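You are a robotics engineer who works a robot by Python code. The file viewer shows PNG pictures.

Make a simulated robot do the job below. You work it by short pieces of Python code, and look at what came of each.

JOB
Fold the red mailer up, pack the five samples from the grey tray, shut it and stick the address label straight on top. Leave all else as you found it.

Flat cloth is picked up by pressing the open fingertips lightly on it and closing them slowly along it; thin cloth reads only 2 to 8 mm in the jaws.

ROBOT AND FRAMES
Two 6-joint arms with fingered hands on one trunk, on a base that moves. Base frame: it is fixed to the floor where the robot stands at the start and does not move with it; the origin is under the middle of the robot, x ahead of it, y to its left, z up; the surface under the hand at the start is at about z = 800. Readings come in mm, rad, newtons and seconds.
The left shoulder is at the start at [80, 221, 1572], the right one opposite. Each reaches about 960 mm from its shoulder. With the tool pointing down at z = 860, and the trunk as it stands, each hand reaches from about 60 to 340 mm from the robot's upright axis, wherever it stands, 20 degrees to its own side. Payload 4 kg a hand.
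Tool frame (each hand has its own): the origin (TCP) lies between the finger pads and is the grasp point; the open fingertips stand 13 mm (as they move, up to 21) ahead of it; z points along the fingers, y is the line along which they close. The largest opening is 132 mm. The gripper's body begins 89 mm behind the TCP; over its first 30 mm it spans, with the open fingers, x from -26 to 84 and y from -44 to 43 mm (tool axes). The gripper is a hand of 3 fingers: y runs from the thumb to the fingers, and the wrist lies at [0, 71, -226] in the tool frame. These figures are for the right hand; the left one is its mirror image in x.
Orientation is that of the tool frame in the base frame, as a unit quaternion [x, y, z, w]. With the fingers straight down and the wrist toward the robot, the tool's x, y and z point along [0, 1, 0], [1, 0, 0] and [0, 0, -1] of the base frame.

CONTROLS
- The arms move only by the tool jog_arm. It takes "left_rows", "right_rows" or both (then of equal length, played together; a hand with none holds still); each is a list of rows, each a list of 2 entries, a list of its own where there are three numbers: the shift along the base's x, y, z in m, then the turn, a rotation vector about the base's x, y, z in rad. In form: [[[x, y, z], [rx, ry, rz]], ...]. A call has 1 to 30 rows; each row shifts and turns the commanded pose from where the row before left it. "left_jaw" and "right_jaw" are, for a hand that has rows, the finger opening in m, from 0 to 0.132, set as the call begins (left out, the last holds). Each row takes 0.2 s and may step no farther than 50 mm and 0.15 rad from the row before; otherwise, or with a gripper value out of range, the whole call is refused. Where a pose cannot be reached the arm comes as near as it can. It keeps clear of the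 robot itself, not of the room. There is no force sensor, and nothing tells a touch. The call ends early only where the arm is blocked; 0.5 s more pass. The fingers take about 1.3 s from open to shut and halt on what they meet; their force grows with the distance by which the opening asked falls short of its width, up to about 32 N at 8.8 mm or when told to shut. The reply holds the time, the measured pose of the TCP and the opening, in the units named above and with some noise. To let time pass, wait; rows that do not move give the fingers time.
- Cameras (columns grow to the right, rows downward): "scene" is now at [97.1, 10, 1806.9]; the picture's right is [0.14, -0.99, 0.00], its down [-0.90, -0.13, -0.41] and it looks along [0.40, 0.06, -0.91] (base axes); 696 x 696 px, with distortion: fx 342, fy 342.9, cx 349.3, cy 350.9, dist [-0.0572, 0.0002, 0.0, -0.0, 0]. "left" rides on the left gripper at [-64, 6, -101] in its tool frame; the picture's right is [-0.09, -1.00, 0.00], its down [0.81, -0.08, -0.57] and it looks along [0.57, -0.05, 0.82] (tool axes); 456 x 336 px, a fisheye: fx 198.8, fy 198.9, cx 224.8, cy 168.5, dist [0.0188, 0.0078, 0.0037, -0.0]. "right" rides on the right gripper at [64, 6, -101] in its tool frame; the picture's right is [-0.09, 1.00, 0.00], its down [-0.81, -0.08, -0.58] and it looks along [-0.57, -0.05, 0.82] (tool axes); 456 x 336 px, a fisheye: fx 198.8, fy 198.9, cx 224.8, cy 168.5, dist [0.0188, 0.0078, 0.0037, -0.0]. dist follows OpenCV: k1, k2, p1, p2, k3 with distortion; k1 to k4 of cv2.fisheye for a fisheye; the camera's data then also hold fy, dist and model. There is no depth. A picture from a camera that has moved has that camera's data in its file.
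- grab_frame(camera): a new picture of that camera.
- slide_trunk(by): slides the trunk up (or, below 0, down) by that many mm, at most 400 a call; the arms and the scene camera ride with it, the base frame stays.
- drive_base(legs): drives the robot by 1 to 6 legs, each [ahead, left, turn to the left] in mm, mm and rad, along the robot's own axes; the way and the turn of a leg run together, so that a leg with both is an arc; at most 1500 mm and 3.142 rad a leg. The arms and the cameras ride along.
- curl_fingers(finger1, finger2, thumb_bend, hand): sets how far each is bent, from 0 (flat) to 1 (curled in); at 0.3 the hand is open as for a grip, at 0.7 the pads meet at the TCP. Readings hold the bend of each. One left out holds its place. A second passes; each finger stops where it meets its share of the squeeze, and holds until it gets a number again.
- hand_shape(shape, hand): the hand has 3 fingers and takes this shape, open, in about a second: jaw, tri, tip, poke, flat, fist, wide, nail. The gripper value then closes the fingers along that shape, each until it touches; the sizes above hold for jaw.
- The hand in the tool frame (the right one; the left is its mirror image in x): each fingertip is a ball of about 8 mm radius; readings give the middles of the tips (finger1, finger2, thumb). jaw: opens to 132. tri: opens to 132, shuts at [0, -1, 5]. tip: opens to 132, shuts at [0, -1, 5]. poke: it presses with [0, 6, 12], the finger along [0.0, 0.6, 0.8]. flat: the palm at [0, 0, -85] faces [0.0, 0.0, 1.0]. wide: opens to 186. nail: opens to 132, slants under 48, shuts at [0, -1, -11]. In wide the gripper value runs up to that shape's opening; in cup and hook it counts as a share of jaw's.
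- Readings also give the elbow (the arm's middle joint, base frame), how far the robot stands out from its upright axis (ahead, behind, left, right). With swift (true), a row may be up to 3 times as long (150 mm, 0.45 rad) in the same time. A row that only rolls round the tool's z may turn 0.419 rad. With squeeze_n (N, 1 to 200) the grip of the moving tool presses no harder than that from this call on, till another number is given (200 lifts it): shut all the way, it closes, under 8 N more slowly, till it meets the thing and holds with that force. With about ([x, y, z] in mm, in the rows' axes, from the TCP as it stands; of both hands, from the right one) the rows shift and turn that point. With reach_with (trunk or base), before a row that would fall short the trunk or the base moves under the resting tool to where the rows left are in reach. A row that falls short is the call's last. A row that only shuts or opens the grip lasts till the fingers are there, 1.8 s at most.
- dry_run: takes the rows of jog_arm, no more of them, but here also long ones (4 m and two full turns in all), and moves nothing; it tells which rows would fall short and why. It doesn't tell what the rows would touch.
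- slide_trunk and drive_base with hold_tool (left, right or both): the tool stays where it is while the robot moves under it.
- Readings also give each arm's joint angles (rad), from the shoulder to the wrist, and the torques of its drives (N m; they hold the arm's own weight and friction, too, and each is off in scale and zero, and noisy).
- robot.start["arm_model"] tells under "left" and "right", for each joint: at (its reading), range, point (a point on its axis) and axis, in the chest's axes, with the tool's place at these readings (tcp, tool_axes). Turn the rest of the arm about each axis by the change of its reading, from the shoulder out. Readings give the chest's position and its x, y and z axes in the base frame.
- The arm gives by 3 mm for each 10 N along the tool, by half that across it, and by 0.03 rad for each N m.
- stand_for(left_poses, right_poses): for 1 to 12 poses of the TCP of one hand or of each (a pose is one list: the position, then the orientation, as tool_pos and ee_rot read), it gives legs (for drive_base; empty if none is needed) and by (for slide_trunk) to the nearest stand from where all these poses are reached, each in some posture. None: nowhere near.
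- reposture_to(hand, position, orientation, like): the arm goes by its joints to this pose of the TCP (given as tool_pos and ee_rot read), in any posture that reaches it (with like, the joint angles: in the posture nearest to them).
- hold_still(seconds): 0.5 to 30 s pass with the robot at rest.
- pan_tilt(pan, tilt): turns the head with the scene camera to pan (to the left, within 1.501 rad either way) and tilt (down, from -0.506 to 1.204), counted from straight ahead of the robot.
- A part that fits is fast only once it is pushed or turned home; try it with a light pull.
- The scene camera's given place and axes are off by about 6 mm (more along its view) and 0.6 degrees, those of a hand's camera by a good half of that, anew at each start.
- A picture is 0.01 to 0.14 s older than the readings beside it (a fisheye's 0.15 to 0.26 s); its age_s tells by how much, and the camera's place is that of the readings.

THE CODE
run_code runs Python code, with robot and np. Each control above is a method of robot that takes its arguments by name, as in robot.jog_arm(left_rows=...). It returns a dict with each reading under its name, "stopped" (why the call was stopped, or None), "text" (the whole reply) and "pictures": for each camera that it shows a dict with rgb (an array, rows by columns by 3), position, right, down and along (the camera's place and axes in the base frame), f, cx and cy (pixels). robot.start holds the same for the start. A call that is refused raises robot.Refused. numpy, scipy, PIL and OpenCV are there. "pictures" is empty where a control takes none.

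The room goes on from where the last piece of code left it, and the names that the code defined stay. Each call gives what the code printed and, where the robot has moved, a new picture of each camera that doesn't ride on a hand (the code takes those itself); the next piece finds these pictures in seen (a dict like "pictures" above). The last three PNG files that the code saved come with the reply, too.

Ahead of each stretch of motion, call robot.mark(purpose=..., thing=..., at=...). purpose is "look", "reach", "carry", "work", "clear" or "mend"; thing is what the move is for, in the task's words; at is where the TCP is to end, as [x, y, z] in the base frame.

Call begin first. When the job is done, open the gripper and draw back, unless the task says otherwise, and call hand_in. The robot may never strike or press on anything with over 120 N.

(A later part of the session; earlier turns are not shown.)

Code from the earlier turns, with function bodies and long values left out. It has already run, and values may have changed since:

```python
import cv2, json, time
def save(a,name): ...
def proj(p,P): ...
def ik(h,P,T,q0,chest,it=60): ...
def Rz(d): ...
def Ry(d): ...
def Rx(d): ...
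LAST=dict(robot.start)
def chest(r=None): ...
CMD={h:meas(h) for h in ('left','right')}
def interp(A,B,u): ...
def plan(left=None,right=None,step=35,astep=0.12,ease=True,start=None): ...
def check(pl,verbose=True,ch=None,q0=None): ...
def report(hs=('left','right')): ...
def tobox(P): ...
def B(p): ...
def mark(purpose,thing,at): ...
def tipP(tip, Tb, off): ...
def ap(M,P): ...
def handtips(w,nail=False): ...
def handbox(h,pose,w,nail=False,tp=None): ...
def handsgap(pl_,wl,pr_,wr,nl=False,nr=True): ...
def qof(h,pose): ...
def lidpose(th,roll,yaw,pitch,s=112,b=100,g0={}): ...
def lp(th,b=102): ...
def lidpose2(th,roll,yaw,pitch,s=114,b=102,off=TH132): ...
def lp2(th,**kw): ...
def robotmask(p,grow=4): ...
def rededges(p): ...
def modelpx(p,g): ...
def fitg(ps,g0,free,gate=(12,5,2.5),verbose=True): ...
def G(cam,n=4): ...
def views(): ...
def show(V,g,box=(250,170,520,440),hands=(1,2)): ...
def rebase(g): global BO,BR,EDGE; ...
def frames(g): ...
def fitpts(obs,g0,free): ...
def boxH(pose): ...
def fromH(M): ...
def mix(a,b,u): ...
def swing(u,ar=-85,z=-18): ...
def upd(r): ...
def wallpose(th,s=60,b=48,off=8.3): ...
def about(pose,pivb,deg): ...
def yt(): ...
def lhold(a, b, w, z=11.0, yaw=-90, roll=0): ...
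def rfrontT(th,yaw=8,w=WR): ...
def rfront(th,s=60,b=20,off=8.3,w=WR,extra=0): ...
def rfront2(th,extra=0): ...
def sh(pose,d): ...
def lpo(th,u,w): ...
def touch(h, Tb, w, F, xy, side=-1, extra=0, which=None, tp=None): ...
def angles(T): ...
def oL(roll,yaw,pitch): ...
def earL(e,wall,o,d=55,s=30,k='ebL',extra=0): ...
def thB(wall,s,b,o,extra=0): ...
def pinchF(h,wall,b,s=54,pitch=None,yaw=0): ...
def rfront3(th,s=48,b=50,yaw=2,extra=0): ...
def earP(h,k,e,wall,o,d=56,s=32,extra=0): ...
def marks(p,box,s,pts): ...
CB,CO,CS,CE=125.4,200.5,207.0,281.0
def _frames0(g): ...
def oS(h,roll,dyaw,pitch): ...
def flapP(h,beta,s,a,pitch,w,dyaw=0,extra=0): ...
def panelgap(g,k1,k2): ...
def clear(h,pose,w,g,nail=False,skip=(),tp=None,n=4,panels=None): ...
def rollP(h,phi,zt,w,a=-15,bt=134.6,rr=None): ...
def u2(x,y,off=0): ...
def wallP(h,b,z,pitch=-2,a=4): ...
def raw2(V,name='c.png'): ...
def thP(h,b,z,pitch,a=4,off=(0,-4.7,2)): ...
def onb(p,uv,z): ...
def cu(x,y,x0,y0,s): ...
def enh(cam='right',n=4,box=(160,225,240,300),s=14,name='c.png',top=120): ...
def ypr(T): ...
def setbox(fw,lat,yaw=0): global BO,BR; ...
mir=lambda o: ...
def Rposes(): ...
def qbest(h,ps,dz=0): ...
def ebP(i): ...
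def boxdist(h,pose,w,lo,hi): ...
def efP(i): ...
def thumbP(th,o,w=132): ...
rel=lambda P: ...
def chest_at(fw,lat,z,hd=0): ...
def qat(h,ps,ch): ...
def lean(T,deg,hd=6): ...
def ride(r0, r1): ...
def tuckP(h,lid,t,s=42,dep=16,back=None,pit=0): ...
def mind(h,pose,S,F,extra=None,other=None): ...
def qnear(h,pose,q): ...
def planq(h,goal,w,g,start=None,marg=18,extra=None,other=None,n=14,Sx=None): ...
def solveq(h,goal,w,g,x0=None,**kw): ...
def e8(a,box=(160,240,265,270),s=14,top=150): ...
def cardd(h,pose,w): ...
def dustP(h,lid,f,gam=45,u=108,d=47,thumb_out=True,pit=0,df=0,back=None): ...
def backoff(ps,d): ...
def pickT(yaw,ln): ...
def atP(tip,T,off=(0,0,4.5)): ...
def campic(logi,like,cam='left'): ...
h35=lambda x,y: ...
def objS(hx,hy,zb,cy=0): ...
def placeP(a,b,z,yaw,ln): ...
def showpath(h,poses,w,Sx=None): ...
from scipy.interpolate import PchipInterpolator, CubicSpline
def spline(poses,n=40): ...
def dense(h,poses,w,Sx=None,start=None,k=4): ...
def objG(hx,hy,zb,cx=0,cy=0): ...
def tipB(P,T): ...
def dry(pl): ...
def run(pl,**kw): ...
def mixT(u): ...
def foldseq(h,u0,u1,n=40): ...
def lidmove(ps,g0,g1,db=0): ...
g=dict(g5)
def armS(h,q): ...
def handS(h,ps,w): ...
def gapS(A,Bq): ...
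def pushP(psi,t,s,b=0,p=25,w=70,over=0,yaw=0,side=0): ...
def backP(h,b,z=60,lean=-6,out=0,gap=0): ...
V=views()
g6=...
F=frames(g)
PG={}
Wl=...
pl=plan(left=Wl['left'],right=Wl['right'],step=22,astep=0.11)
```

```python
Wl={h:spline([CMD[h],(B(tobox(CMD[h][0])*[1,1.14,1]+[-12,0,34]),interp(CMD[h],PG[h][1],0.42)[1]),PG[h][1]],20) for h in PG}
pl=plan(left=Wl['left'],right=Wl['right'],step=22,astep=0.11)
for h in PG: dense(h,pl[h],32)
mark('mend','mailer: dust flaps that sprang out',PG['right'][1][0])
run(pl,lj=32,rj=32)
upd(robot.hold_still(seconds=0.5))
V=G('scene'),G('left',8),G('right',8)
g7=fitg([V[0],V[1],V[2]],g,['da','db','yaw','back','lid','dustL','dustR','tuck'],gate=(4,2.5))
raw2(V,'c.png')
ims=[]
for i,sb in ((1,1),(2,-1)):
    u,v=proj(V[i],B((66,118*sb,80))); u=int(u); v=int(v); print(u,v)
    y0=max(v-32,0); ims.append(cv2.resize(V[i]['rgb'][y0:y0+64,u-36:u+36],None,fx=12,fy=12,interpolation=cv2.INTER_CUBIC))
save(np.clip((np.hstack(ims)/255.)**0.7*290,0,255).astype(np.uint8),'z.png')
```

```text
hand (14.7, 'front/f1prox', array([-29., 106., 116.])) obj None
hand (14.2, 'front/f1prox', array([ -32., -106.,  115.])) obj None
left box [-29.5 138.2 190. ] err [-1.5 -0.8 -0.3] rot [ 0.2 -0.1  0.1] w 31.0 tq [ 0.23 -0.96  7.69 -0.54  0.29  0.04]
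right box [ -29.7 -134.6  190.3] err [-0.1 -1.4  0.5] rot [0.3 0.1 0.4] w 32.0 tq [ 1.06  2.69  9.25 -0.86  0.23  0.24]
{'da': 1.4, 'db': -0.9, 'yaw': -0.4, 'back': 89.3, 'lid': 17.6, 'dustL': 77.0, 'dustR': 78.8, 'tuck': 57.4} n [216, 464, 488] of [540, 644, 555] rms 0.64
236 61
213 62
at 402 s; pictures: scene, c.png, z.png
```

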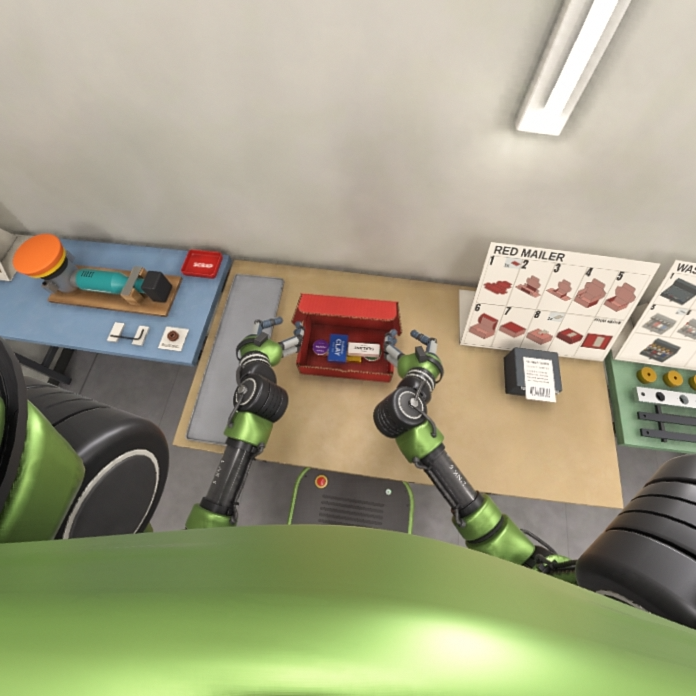

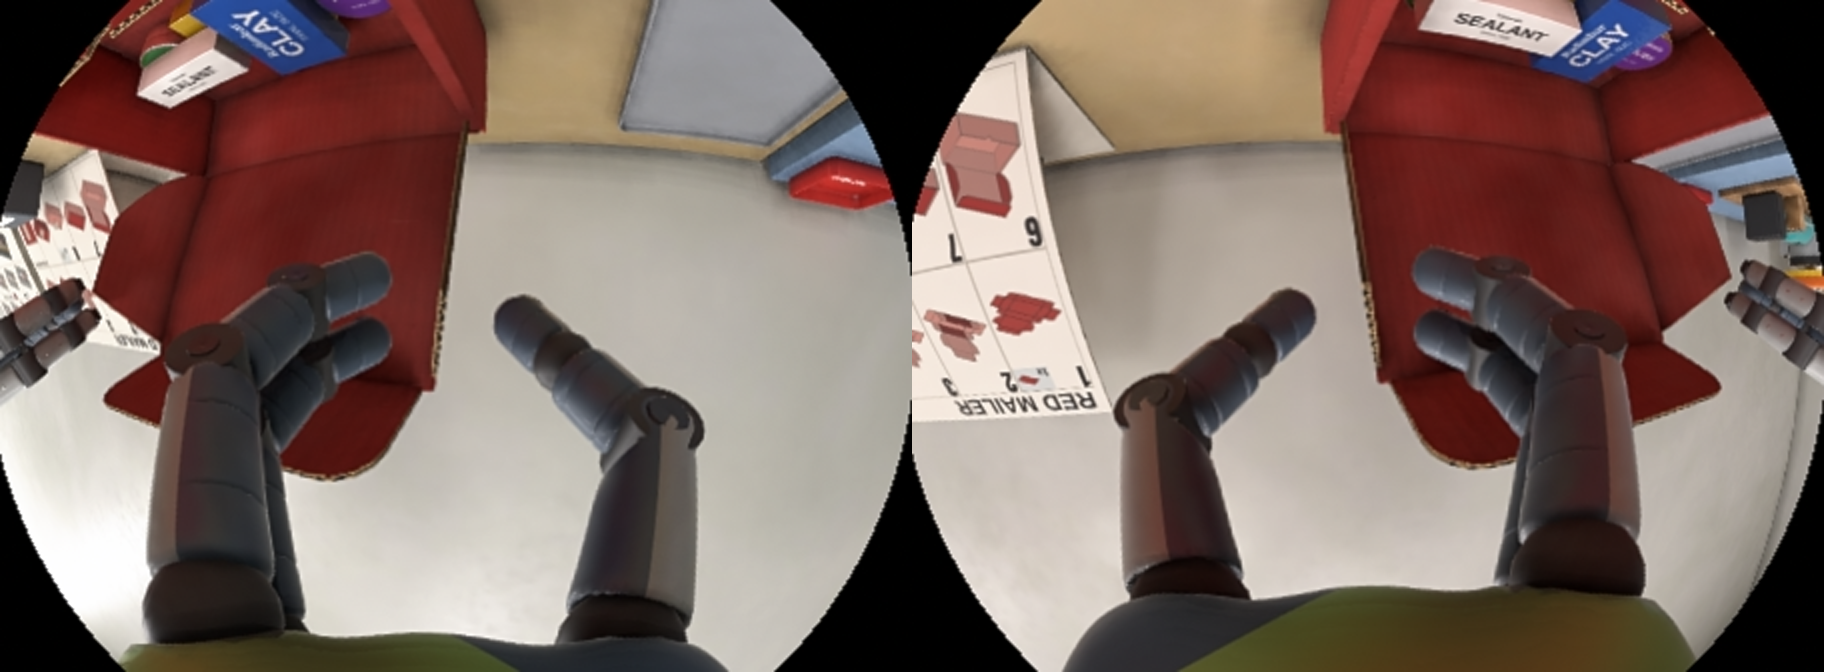

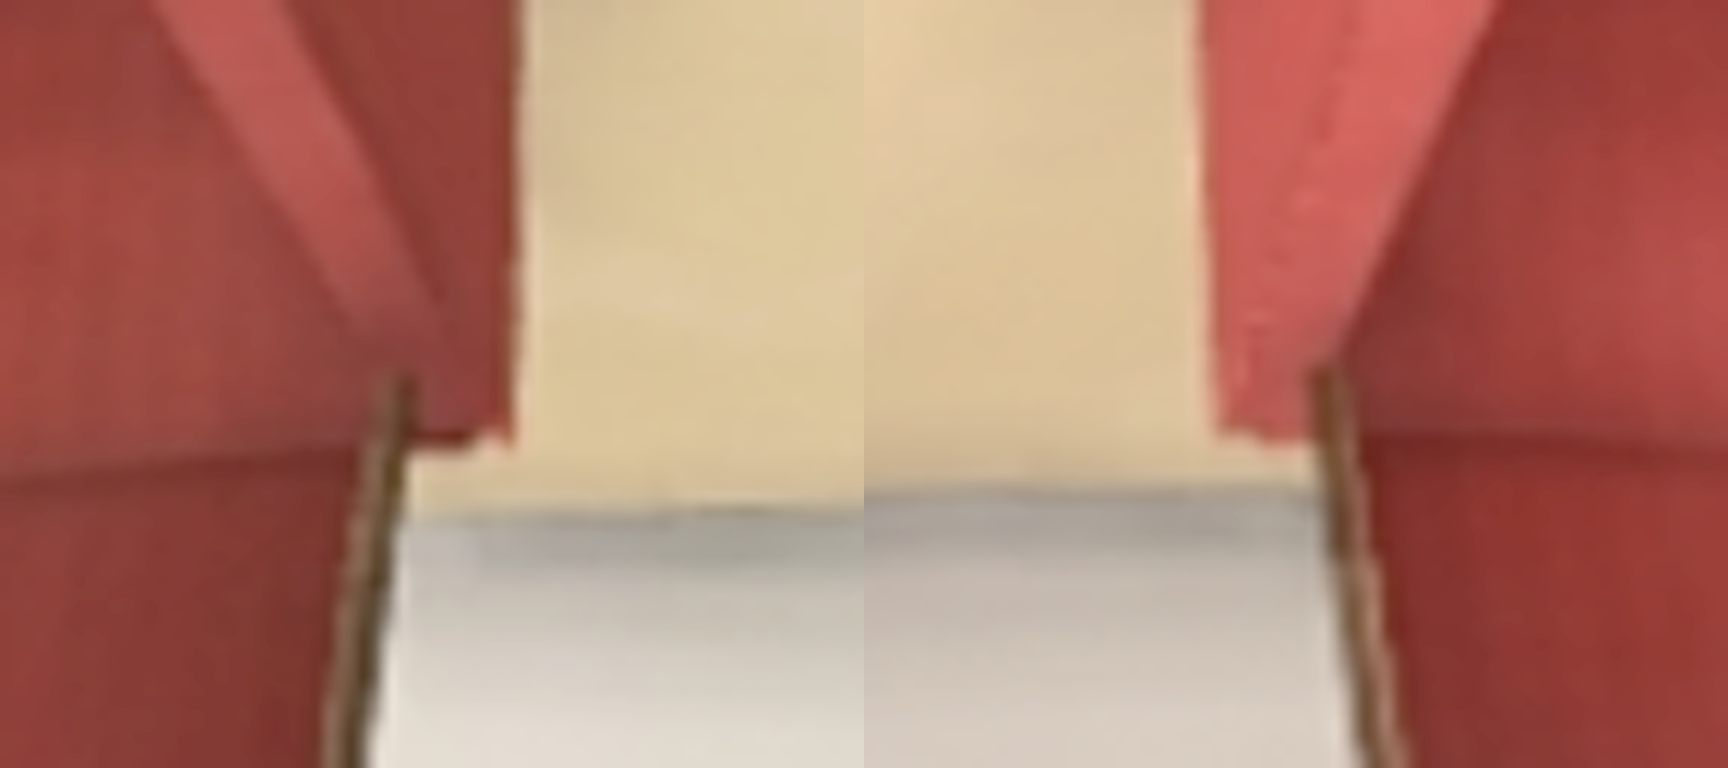

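```python
g7['front']=86.5; g=dict(g7); g['da']=0.7; g['back']=88; g['lid']=19.0; g['yaw']=-0.2; g['db']=-0.7; rebase(g)
GL=dustP('left',g['lid'],76.5,43,pit=5); GR=dustP('right',g['lid'],78.8,43,pit=5)
pl=plan(left=[GL],right=[GR],step=18)
mark('mend','mailer: dust flaps that sprang out',GR[0])
run(pl,lj=26,rj=26)
run({'left':[CMD['left']],'right':[CMD['right']]},lj=0,rj=0,squeeze_n=14)
print(LAST['left_fingertips'],LAST['right_fingertips'])
V=views(); raw2(V,'c.png')
def seq2(h,n=30):
    f0=76.5 if h=='left' else 78.8
    ks=np.array([[19,f0,5],[22,90,12],[28,95,15],[49.5,93,14]],float); us=np.array([0,1,1.8,4.0]); f=PchipInterpolator(us,ks)
    return [(lambda k:dustP(h,k[0],k[1],43,pit=k[2],back=88))(f(u)) for u in np.linspace(0,4,n+1)[1:]]
pl=plan(left=seq2('left'),right=seq2('right'),step=11,astep=0.07); check(pl); print(dry(pl)[:50])
ge={**g,'lid':49.5,'dustL':94,'dustR':94}
for h in ('left','right'): print(tobox(pl[h][-1][0]).round(0),[c for c in clear(h,pl[h][-1],3,ge,n=9) if not c[0].startswith('dust')][:4])
```

```text
left box [  4.9 124.8 169.2] err [ 0.8 -1.2 -0.2] rot [ 0.3 -0.  -0.3] w 26.3 tq [ 0.52  1.65  7.91 -0.62  0.3  -0.03]
right box [   4.2 -125.1  167.5] err [ 0.5 -1.1 -1.8] rot [ 0.2 -0.4  0.1] w 24.3 tq [ 0.39  4.4   8.97 -0.8   0.13  0.27]
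left box [  5.4 124.8 169.1] err [ 1.4 -1.1 -0.3] rot [ 0.3 -0.  -0.3] w 2.0 tq [-0.27  1.86  7.24 -0.64  0.34  0.09]
right box [   3.6 -126.5  168.1] err [-0.1 -2.5 -1.2] rot [ 0.3 -0.3  0.2] w 0.0 tq [ 0.03  3.84  9.83 -0.89  0.37  0.3 ]
[[-12.1, 4.3, 3.5], [12.6, 5.3, 3.8], [-0.5, -9.9, 2.9]] [[11.4, 7.3, 5.2], [-12.7, 8.5, 5.4], [-0.3, -7.2, 3.3]]
left 11 rows; q end [-0.45 -0.46  1.54 -1.86 -1.05  0.6 ] min [-0.45 -0.51  1.54 -1.86 -1.05 -0.79] max [-0.22 -0.46  2.07 -1.   -0.85  0.6 ] maxdq 0.17  
right 11 rows; q end [-0.93 -0.24  1.4  -1.64 -1.39  0.46] min [-0.93 -0.3   1.4  -1.64 -1.39 -0.59] max [-0.72 -0.24  1.93 -1.11 -1.27  0.46] maxdq 0.13  
every row is in reach
left fingertips at the last 
[-33. 112. 116.] [('front/f1prox', 13.3), ('inL/f1tip', 23.0), ('stripL/f1tip', 23.0), ('tuck/f2prox', 23.3)]
[ -33. -112.  116.] [('front/f1prox', 13.3), ('inR/f1tip', 23.0), ('stripR/f1tip', 23.0), ('tuck/f2prox', 23.3)]
at 406 s; pictures: scene, c.png
```

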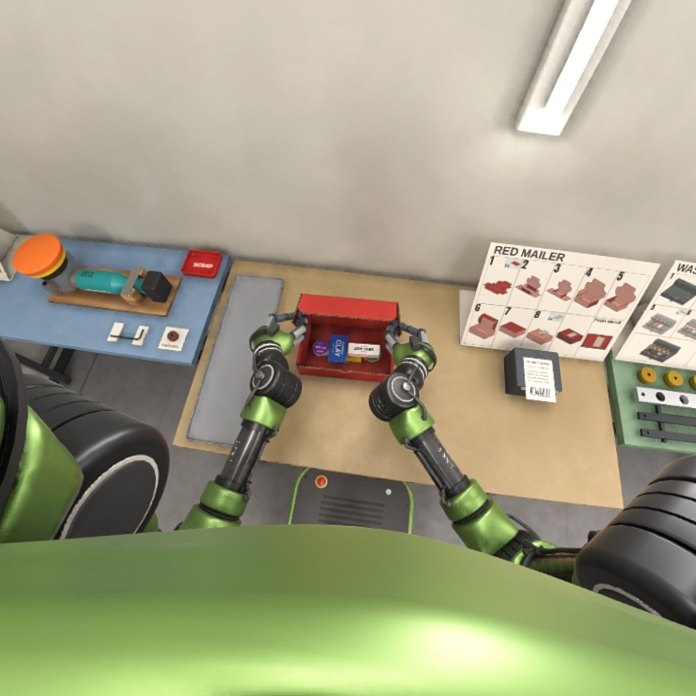

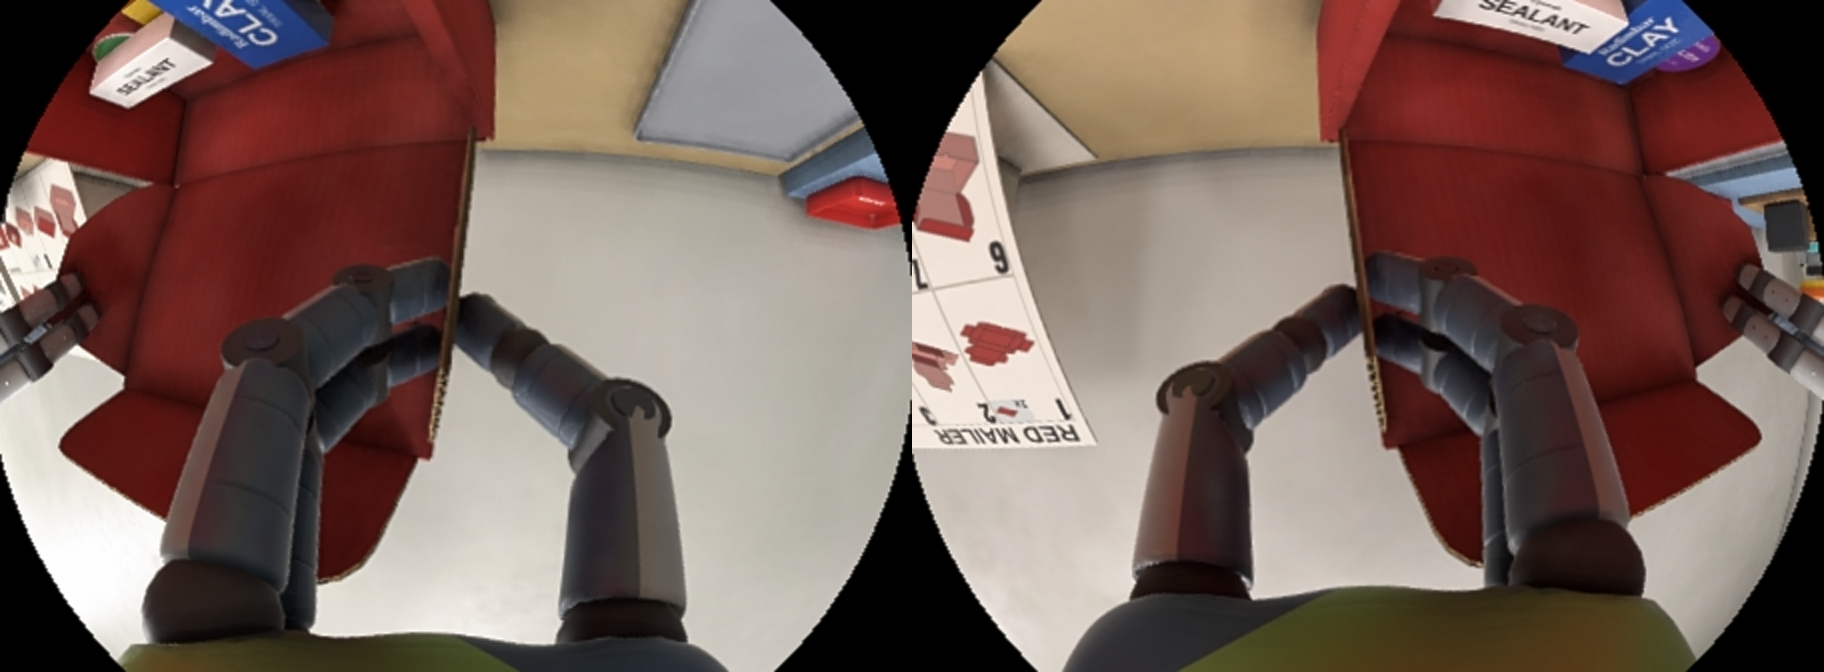

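```python
def seq2(h,n=30):
    f0=76.5 if h=='left' else 78.8
    ks=np.array([[19,f0,5],[21.5,92,13],[28,97,17],[49.5,94.5,15]],float); us=np.array([0,1,1.8,4.0]); f=PchipInterpolator(us,ks)
    return [(lambda k:dustP(h,k[0],k[1],43,pit=k[2],back=88))(f(u)) for u in np.linspace(0,4,n+1)[1:]]
pl=plan(left=seq2('left'),right=seq2('right'),step=10,astep=0.07)
mark('work','mailer: lower the lid with the dust flaps inside',pl['right'][-1][0])
run(pl)
V=views()
g8=fitg([V[0],V[1],V[2]],{**g,'lid':49.5,'dustL':94,'dustR':94},['da','db','yaw','lid','dustL','dustR','tuck'],gate=(6,4,2.5))
show(V,g8,(270,230,450,400))
```

```text
left box [-33.  110.  116.4] err [-0.5 -1.2  0.6] rot [-0.1 -0.2  0. ] w 2.2 tq [-0.62 -0.42  4.49 -0.71  0.19 -0.33]
right box [ -32.6 -111.4  116.7] err [-0.  -0.2  0.9] rot [ 0.1 -0.3  0.1] w 0.0 tq [-0.56  6.78  9.3  -1.61 -0.23  0.43]
{'da': -1.5, 'db': -1.3, 'yaw': -0.2, 'lid': 49.0, 'dustL': 95.9, 'dustR': 104.7, 'tuck': 56.0} n [194, 311, 271] of [382, 380, 343] rms 0.69
at 409 s; pictures: scene, a.png, b.png
```

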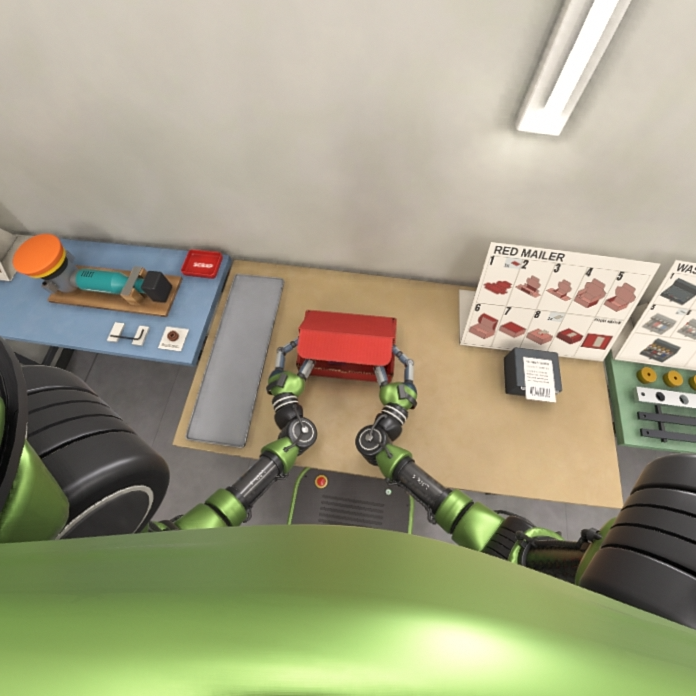

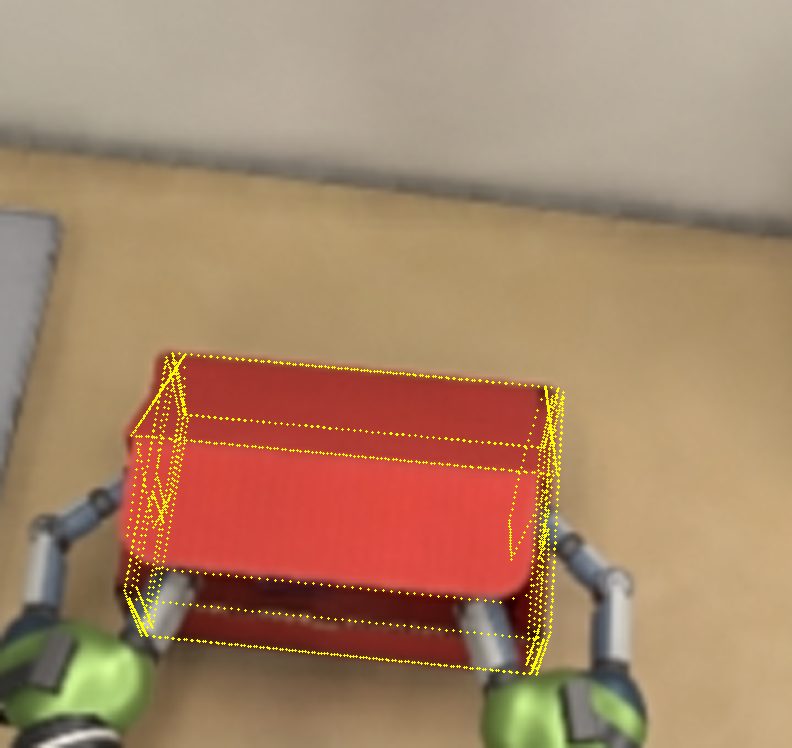

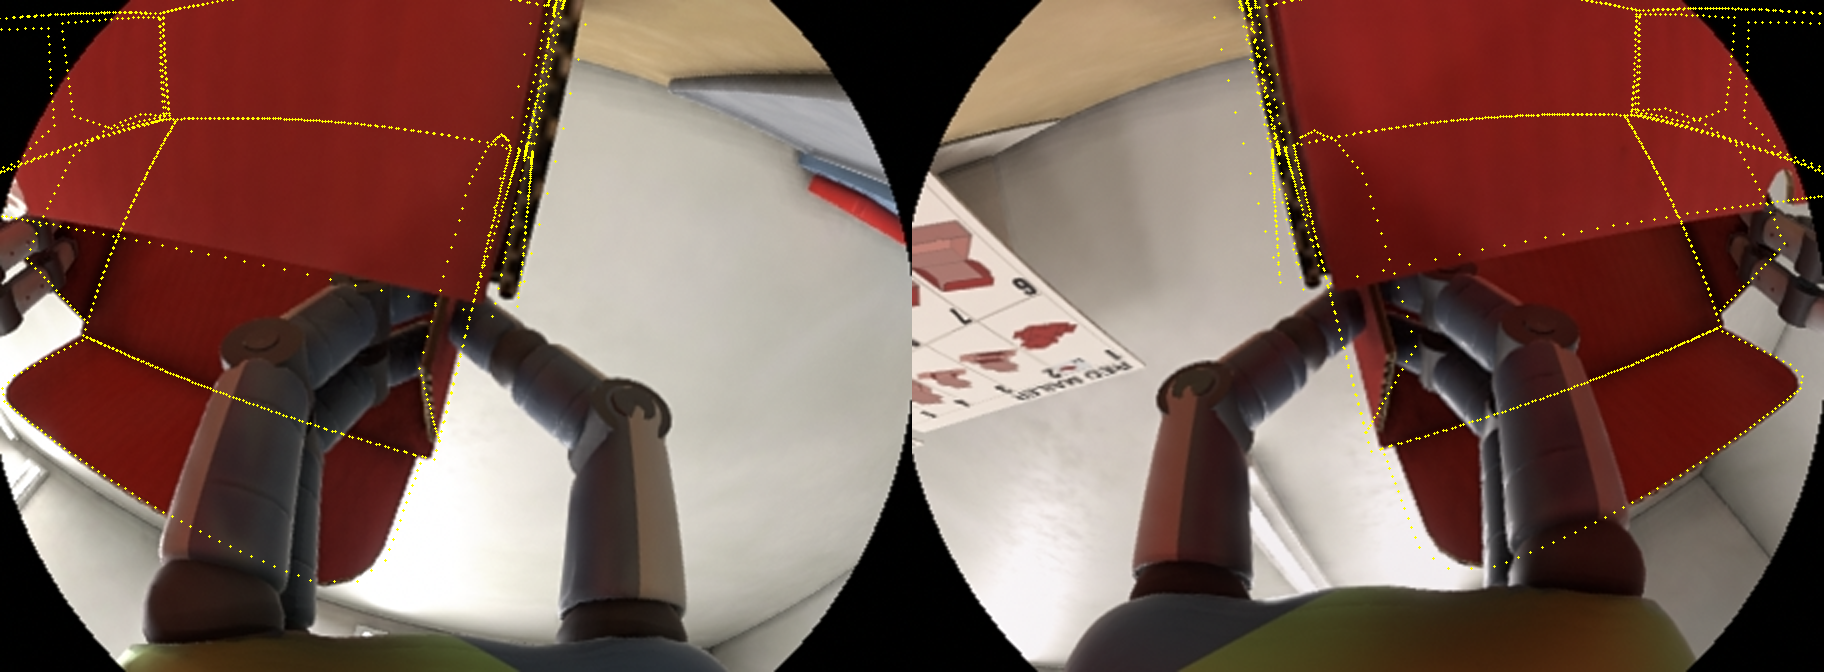

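```python
g=dict(g8); g.update(dustL=92,dustR=97,da=-1.0,db=-0.6); rebase(g)
psi0=g['back']-90+g['lid']; print(psi0)
P0=pushP(psi0,56,42,b=0,over=1.5); hov=(P0[0]+[0,0,14],P0[1])
A=CMD['left']; print(tobox(P0[0]).round(0), qat('left',P0,chest()))
def mix(A,Bp,u): return interp(A,Bp,u)[1]
Wp=[A,(B([-74,117,118]),A[1]),(B([-122,112,142]),mix(A,hov,0.2)),(B([-122,80,200]),mix(A,hov,0.55)),(B([-72,25,238]),mix(A,hov,0.88)),hov,P0]
sp=spline(Wp,60)
plL=plan(left=sp,step=[26]*8+[34]*44+[14]*8,astep=0.13)
for w in (24,70): dense('left',plL['left'][2:-2],w,start=plL['left'][1])
check(plL); print(dry(plL)[:300])
q=np.array(LAST['left_joint angles']); qR=np.array(LAST['right_joint angles']); o=[]
for ps in plL['left']:
    q,_=ik('left',*ps,q,chest()); o.append(round(gapS(np.vstack([armS('left',q),handS('left',ps,70)]),np.vstack([armS('right',qR),handS('right',CMD['right'],3)]))))
print(o)
for ps in plL['left']: print(tobox(ps[0]).round(0),clear('left',ps,24,g,n=1),clear('left',ps,70,g,n=1))
```

```text
47.018095159459875
[-38.   0. 206.] [-0.63 -0.29  2.23 -0.71 -1.04 -2.41]
hand (7.2, 'tuck/thtip', array([-123.,   98.,  170.])) obj None
hand (17.7, 'tuck/thtip', array([-123.,   97.,  173.])) obj None
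left 19 rows; q end [-0.63 -0.29  2.23 -0.71 -1.04 -2.41] min [-0.71 -0.83  1.56 -1.84 -1.21 -2.44] max [-0.49 -0.28  2.42 -0.69 -0.74  0.62] maxdq 0.32  
every row is in reach
left fingertips at the last pose, as now bent (base frame): [[597.0, 288.0, 999.0], [601.0, 264.0, 999.0], [612.0, 278.0, 1006.0]]
[63, 70, 88, 104, 111, 109, 108, 108, 109, 111, 112, 116, 117, 110, 101, 89, 80, 70, 65]
[-45. 113. 116.] [('dustL/f2tip', 9.1)] [('front/f1mid', 18.6)]
[-70. 117. 118.] [('dustL/f1tip', 14.1)] [('front/f1tip', 21.6)]
[-99. 117. 124.] [('tuck/f2tip', 23.5)] [('tuck/f2tip', 23.8)]
[-114.  116.  132.] [('tuck/f2tip', 21.2)] [('tuck/f2tip', 26.4)]
[-122.  112.  141.] [('tuck/f2tip', 20.7)] [('tuck/f2tip', 29.6)]
[-122.  107.  152.] [('tuck/f2tip', 17.2)] [('tuck/f2tip', 28.4)]
[-123.  101.  164.] [('tuck/thtip', 9.3)] [('tuck/thtip', 20.3)]
[-123.   95.  176.] [('tuck/thtip', 8.6)] [('tuck/thtip', 18.1)]
[-123.   88.  189.] [('tuck/thtip', 17.7)] [('tuck/thtip', 25.0)]
[-122.   80.  200.] [('tuck/f1tip', 24.8)] [('tuck/thtip', 35.4)]
[-119.   71.  209.] [('tuck/f1tip', 27.4)] [('tuck/f1tip', 38.0)]
[-110.   60.  220.] [('tuck/f1tip', 29.6)] [('tuck/f1tip', 35.5)]
[-98.  48. 229.] [('tuck/f1tip', 34.0)] [('tuck/f1tip', 33.0)]
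[-83.  35. 236.] [('tuck/f1tip', 38.8)] [('tuck/f1tip', 32.6)]
[-67.  21. 237.] [('tuck/f1tip', 38.3)] [('tuck/f1tip', 32.1)]
[-51.   9. 232.] [('tuck/f1tip', 31.2)] [('tuck/f1tip', 25.8)]
[-41.   2. 226.] [('tuck/f1tip', 23.3)] [('tuck/f1tip', 18.4)]
[-38.   0. 213.] [('tuck/f1tip', 10.5)] [('tuck/f1tip', 5.8)]
[-38.   0. 206.] [('tuck/f1tip', 3.8)] [('tuck/f1tip', -1.0)]
at 409 s; pictures: scene
```

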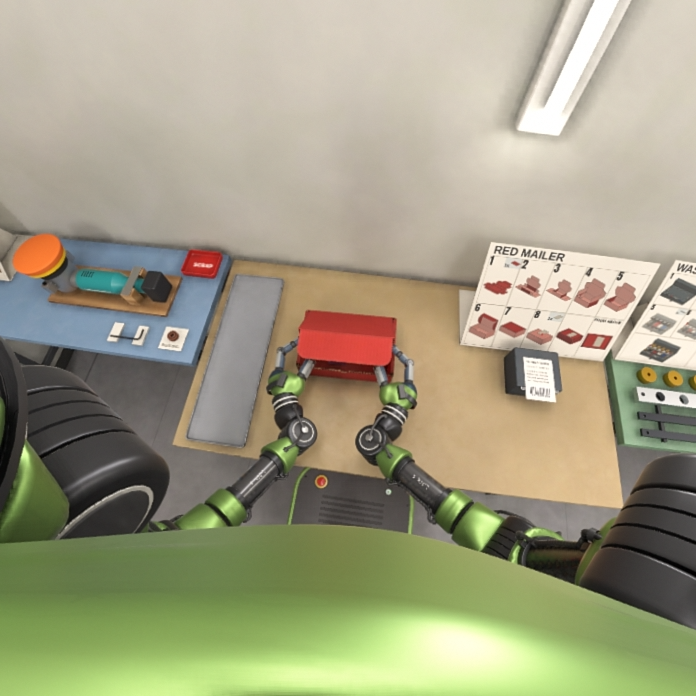

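```python
mark('reach','mailer: tuck flap',P0[0])
plL2={'left':[CMD['left']]+plL['left']}
run(plL2,lj=70,squeeze_n=200)
report(('right',))
V=views()
g9=fitg([V[0],V[1],V[2]],g,['da','db','yaw','lid','dustL','tuck'],gate=(6,4,2.5))
show(V,g9,(270,230,450,400)); raw2(V,'c.png')
```

```text
left box [-39.3  -1.7 205.5] err [-0.9 -1.7 -0.4] rot [ 0.2  0.1 -0.2] w 69.3 tq [-0.27  3.08  6.24 -0.6   0.3  -0.13]
right box [ -32.9 -111.4  115.6] err [-1.6 -0.8 -0.2] rot [-0.  -0.1  0.2] w 0.0 tq [ 0.21  4.93  8.44 -0.93 -0.21  0.25]
{'da': -4.5, 'db': 1.0, 'yaw': 0.5, 'lid': 48.7, 'dustL': 95.5, 'tuck': 63.8} n [67, 345, 367] of [256, 345, 376] rms 0.64
at 415 s; pictures: scene, a.png, b.png, c.png
```

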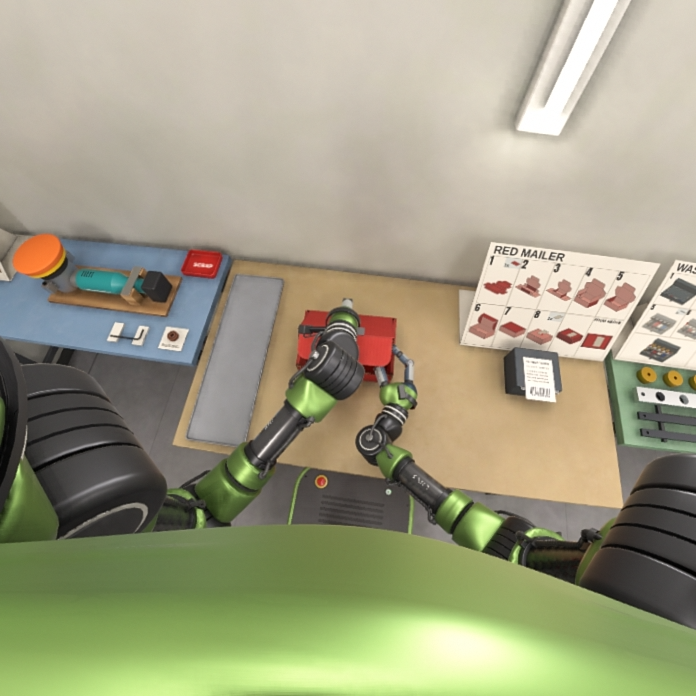

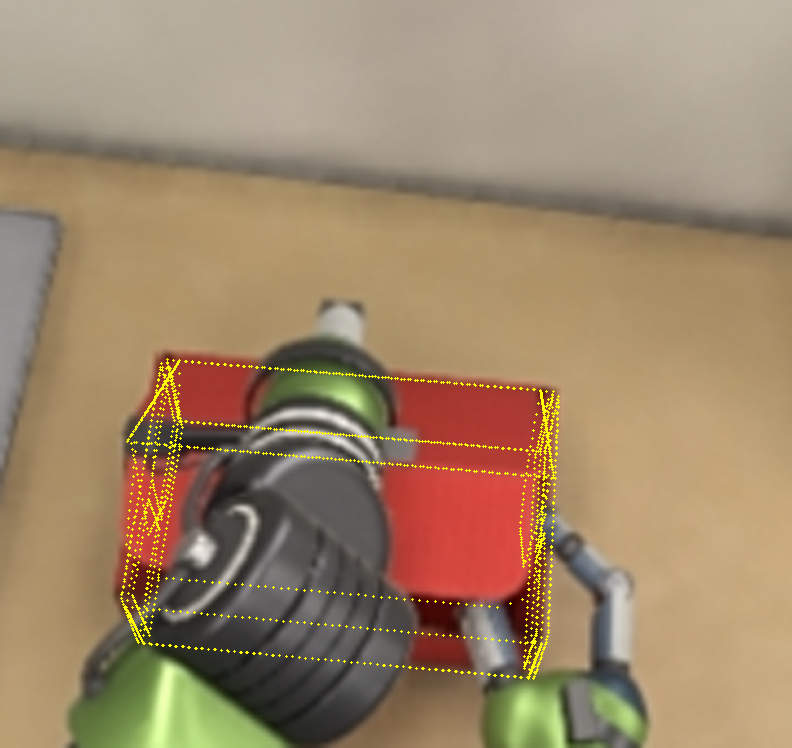

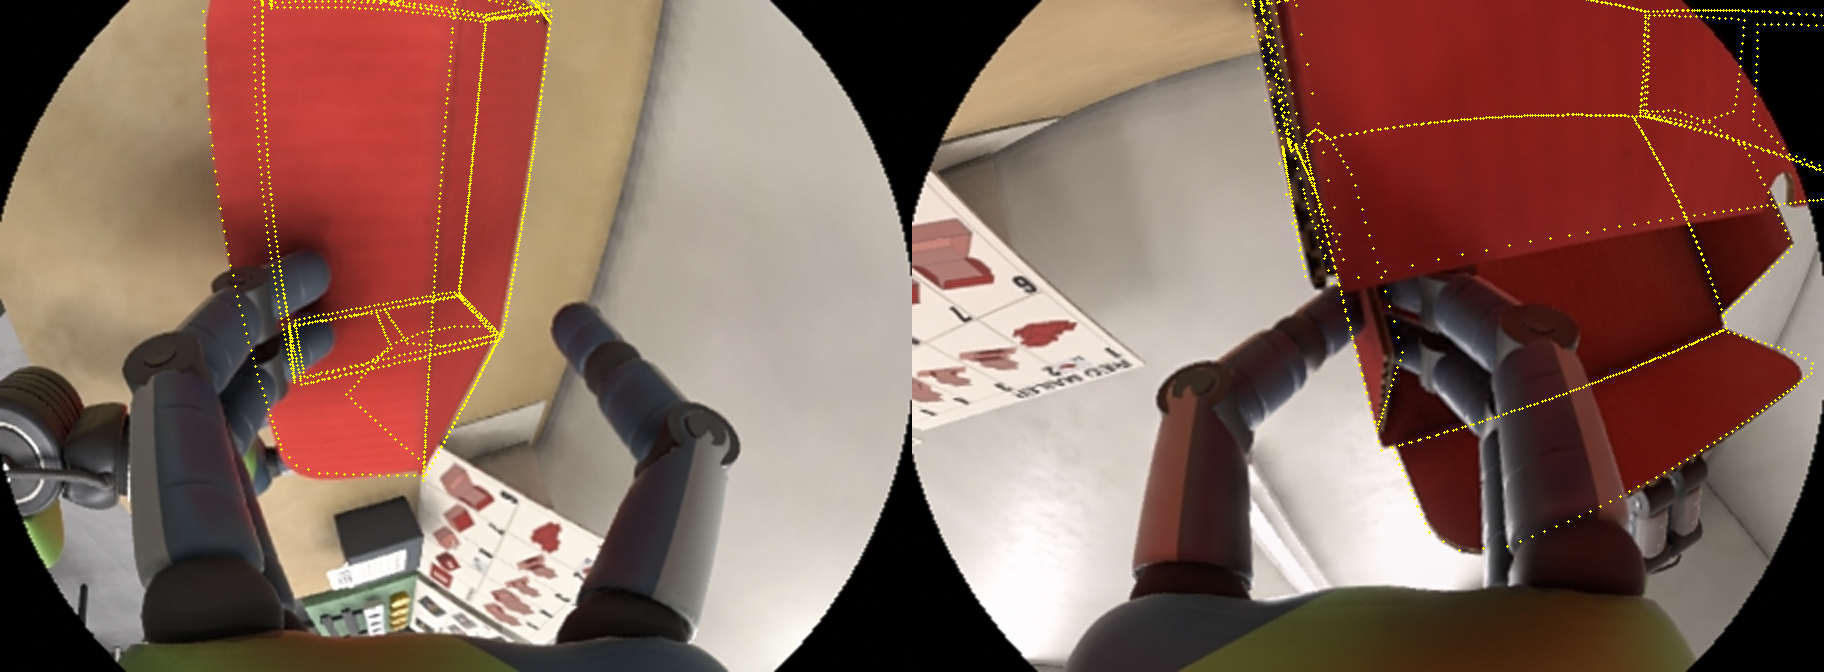

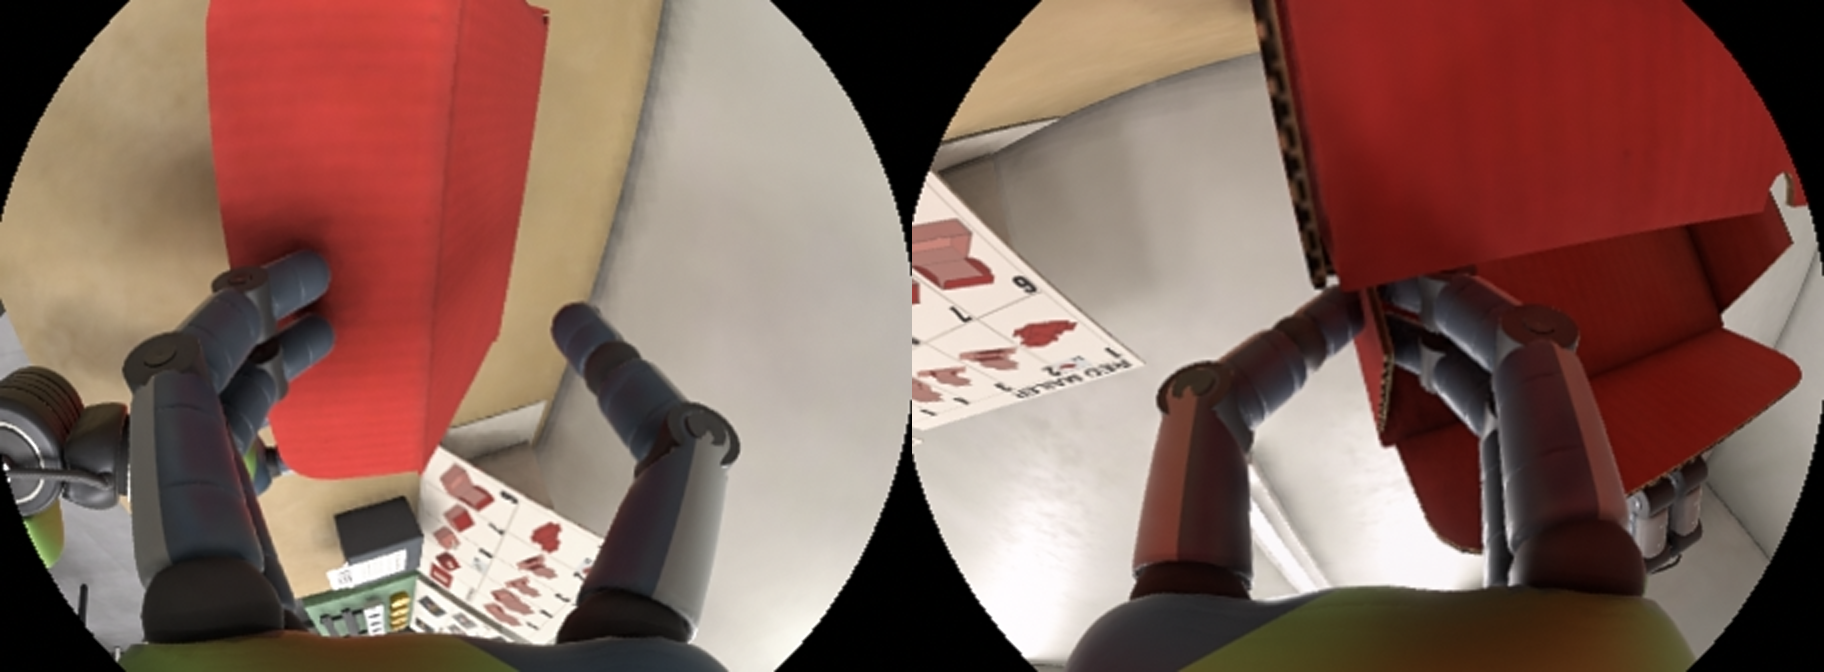

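```python
g.update(tuck=62,dustL=90,dustR=90)
def backP(h,b,z=58,lean=-11,out=28,gap=0,w=24):
    sb=1 if h=='left' else -1
    T=Ry(-lean)@Rx(-sb*out)@(Rz(0)@pickT(-90,0) if sb>0 else Rz(180)@pickT(-90,0))
    F=frames(g)['back']; c=ap(F,(80+z,b,-8-gap))
    return tipP(c,T,(-12*sb,8+w/2,5))
K0=backP('right',-18,gap=9); A=CMD['right']; print(tobox(K0[0]).round(0),qat('right',K0,chest()),clear('right',K0,24,g))
Wp=[A,(B([-74,-119,117]),A[1]),(B([-86,-165,124]),mix(A,K0,0.08)),(B([-55,-208,130]),mix(A,K0,0.35)),(B([30,-205,128]),mix(A,K0,0.72)),(B([116,-160,112]),mix(A,K0,0.95)),(B([126,-85,88]),K0[1]),K0]
sp=spline(Wp,70)
plR=plan(right=sp,step=[24]*10+[36]*52+[20]*8,astep=0.13)
check(plR); print(dry(plR)[:300])
q=np.array(LAST['right_joint angles']); qL=np.array(LAST['left_joint angles'])
for ps in plR['right']:
    q,_=ik('right',*ps,q,chest()); gp=round(gapS(np.vstack([armS('right',q),handS('right',ps,24)]),np.vstack([armS('left',qL),handS('left',CMD['left'],70)])))
    print(tobox(ps[0]).round(0),clear('right',ps,24,g,n=2),cardd('right',ps,24),gp)
```

```text
[111. -38.  52.] [-0.37  0.82  0.39 -0.14 -1.46 -1.23] [('back/f1tip', 9.1), ('lid/f1mid', 11.2), ('dustR/thprox', 23.9), ('ebR/thmid', 25.2)]
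right 22 rows; q end [-0.37  0.82  0.39 -0.14 -1.46 -1.23] min [-1.06 -0.57  0.39 -1.61 -1.78 -1.47] max [-0.14  0.82  2.08 -0.14 -0.97  0.48] maxdq 0.30  
every row is in reach
right fingertips at the last pose, as now bent (base frame): [[743.0, 268.0, 853.0], [766.0, 273.0, 849.0], [756.0, 257.0, 845.0]]
[ -43. -110.  116.] [('dustR/thtip', 5.8), ('front/f1mid', 17.4)] (203, 'thmid') 61
[ -66. -114.  116.] [('dustR/thtip', 9.7), ('front/f1mid', 18.9)] (215, 'thmid') 70
[ -79. -132.  119.] [('dustR/f1tip', 15.5), ('tuck/f2mid', 19.7)] (214, 'thmid') 87
[ -85. -162.  123.] [('tuck/f2mid', 28.0), ('outR/f1tip', 30.6)] (205, 'thmid') 109
[ -83. -181.  126.] [('tuck/f2mid', 38.0), ('outR/f1tip', 43.1)] (193, 'thtip') 122
[ -75. -194.  128.] [('tuck/f2mid', 43.9), ('dustR/f1tip', 53.6)] (180, 'thtip') 130
[ -65. -203.  129.] [('tuck/f2mid', 47.9), ('dustR/f1tip', 59.5)] (168, 'thtip') 137
[ -53. -208.  130.] [('tuck/f2mid', 51.7), ('dustR/f1mid', 60.9)] (157, 'thtip') 127
[ -40. -209.  130.] [('tuck/f1mid', 51.9), ('dustR/f2mid', 57.7)] (147, 'thtip') 119
[ -25. -210.  130.] [('lid/f2mid', 51.8), ('dustR/f2mid', 52.8)] (135, 'thmid') 119
[  -8. -209.  129.] [('dustR/f1mid', 49.8), ('lid/f2mid', 50.8)] (122, 'thmid') 127
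[  10. -208.  129.] [('dustR/f1mid', 48.3), ('lid/f1mid', 48.3)] (106, 'thmid') 137
[  30. -205.  128.] [('lid/f1mid', 50.2), ('dustR/f1mid', 50.2)] (90, 'thmid') 146
[  55. -199.  126.] [('dustR/f1mid', 54.5), ('lid/f1mid', 54.5)] (72, 'thmid') 155
[  85. -189.  122.] [('dustR/f1tip', 52.4), ('lid/f1tip', 52.4)] (62, 'thmid') 146
[ 112. -169.  115.] [('back/f1tip', 44.7), ('outR/f1tip', 44.8)] (60, 'palm') 127
[ 119. -136.  105.] [('lid/f1tip', 33.7), ('dustR/f1tip', 33.7)] (85, 'palm') 110
[ 124. -102.   95.] [('back/thtip', 29.5), ('lid/thtip', 29.7)] (115, 'palm') 96
[126. -74.  82.] [('lid/f1tip', 25.1), ('back/f1tip', 25.1)] (142, 'palm') 85
[122. -58.  71.] [('lid/f1tip', 18.7), ('back/f1tip', 18.7)] (158, 'palm') 79
[115. -45.  58.] [('back/f1tip', 12.5), ('lid/f1tip', 13.5)] (172, 'palm') 74
[111. -38.  52.] [('back/f1tip', 9.1), ('lid/f1mid', 11.2)] (178, 'palm') 72
at 415 s; pictures: scene
```

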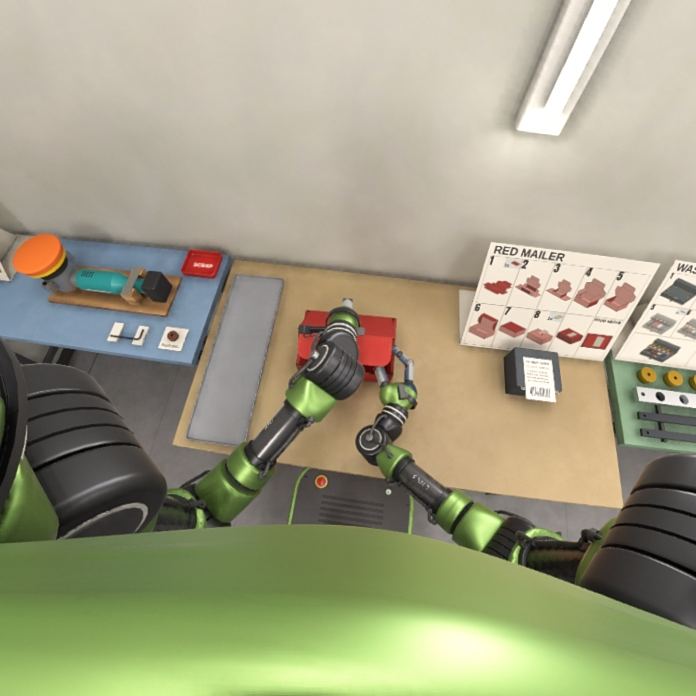

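```python
for b,ln,out in ((-30,-7,28),(-35,-6,30),(-35,-5,34),(-45,-6,30)):
    k=backP('right',b,z=62,lean=ln,out=out,gap=6); print(b,ln,out,qat('right',k,chest()),clear('right',backP('right',b,z=62,lean=ln,out=out,gap=0),24,g,n=5))
K0=backP('right',-35,z=62,lean=-6,out=30,gap=6)
Wp=[A,(B([-74,-119,117]),A[1]),(B([-84,-160,124]),mix(A,K0,0.08)),(B([-52,-196,130]),mix(A,K0,0.35)),(B([30,-194,128]),mix(A,K0,0.72)),(B([110,-158,114]),mix(A,K0,0.95)),(B([119,-96,90]),K0[1]),K0]
plR=plan(right=spline(Wp,70),step=[24]*10+[36]*52+[20]*8,astep=0.13)
dense('right',plR['right'][3:-1],24,start=plR['right'][2]); check(plR); print(dry(plR)[:60])
```

```text
-30 -7 28 [-0.36  0.65  0.74 -0.16 -1.57 -1.25] [('back/f1tip', 0.0), ('lid/f1tip', 0.9), ('ebR/thmid', 11.2), ('dustR/thprox', 11.3), ('outR/thmid', 14.8)]
-35 -6 30 [-0.34  0.61  0.8  -0.13 -1.56 -1.26] [('back/f1tip', 0.0), ('lid/f1tip', 0.7), ('ebR/thmid', 9.5), ('dustR/thprox', 11.7), ('outR/thmid', 12.4)]
-35 -5 34 [-0.32  0.58  0.84 -0.08 -1.53 -1.29] [('back/f1tip', -0.0), ('lid/f1tip', 0.5), ('ebR/thprox', 8.9), ('dustR/cam', 10.8), ('outR/thprox', 11.8)]
-45 -6 30 [-0.33  0.6   0.82 -0.14 -1.57 -1.28] [('back/f1tip', 0.0), ('lid/f1tip', 0.7), ('ebR/thmid', 9.7), ('outR/thmid', 11.3), ('inR/thmid', 15.0)]
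hand (8.7, 'back/f1tip', array([112., -61.,  63.])) obj None
right 21 rows; q end [-0.34  0.61  0.8  -0.14 -1.57 -1.26] min [-1.06 -0.55  0.8  -1.61 -1.75 -1.45] max [-0.15  0.61  2.07 -0.14 -0.98  0.48] maxdq 0.29  
every row is in reach
right fingertips at the last pose, as
at 415 s; pictures: scene
```

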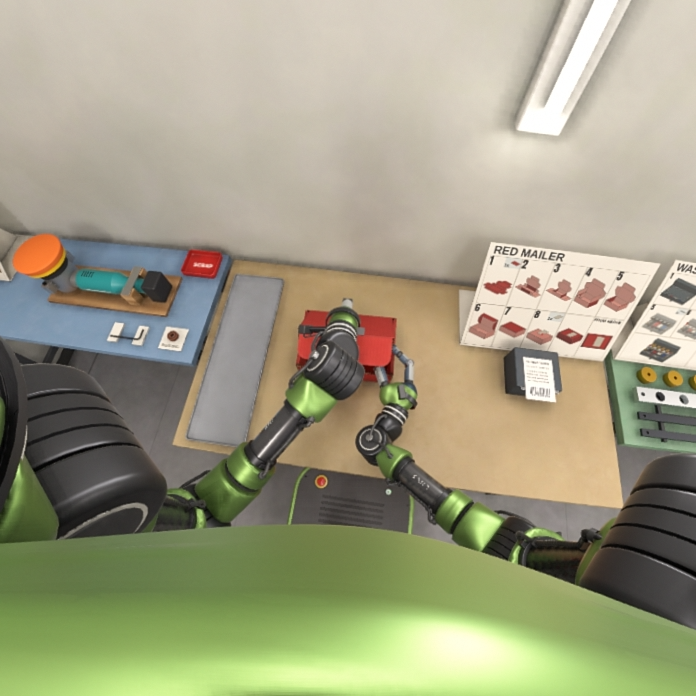

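```python
mark('clear','mailer: right dust flap',Wp[2][0])
run({'right':[CMD['right']]},rj=24,squeeze_n=200)
V=views()
g9=fitg([V[0],V[1],V[2]],g,['da','db','yaw','lid','dustL','dustR','tuck'],gate=(6,4,2.5))
show(V,g9,(270,230,450,400))
```

```text
right box [ -32.6 -111.8  116.6] err [-1.4 -1.1  0.8] rot [-0.  -0.2  0.2] w 25.0 tq [ 0.64  3.03  8.27 -0.98 -0.39  0.3 ]
{'da': -3.6, 'db': 3.0, 'yaw': 0.8, 'lid': 48.8, 'dustL': 98.1, 'dustR': 90.7, 'tuck': 67.0} n [75, 330, 392] of [265, 330, 395] rms 0.55
at 416 s; pictures: scene, a.png, b.png
```

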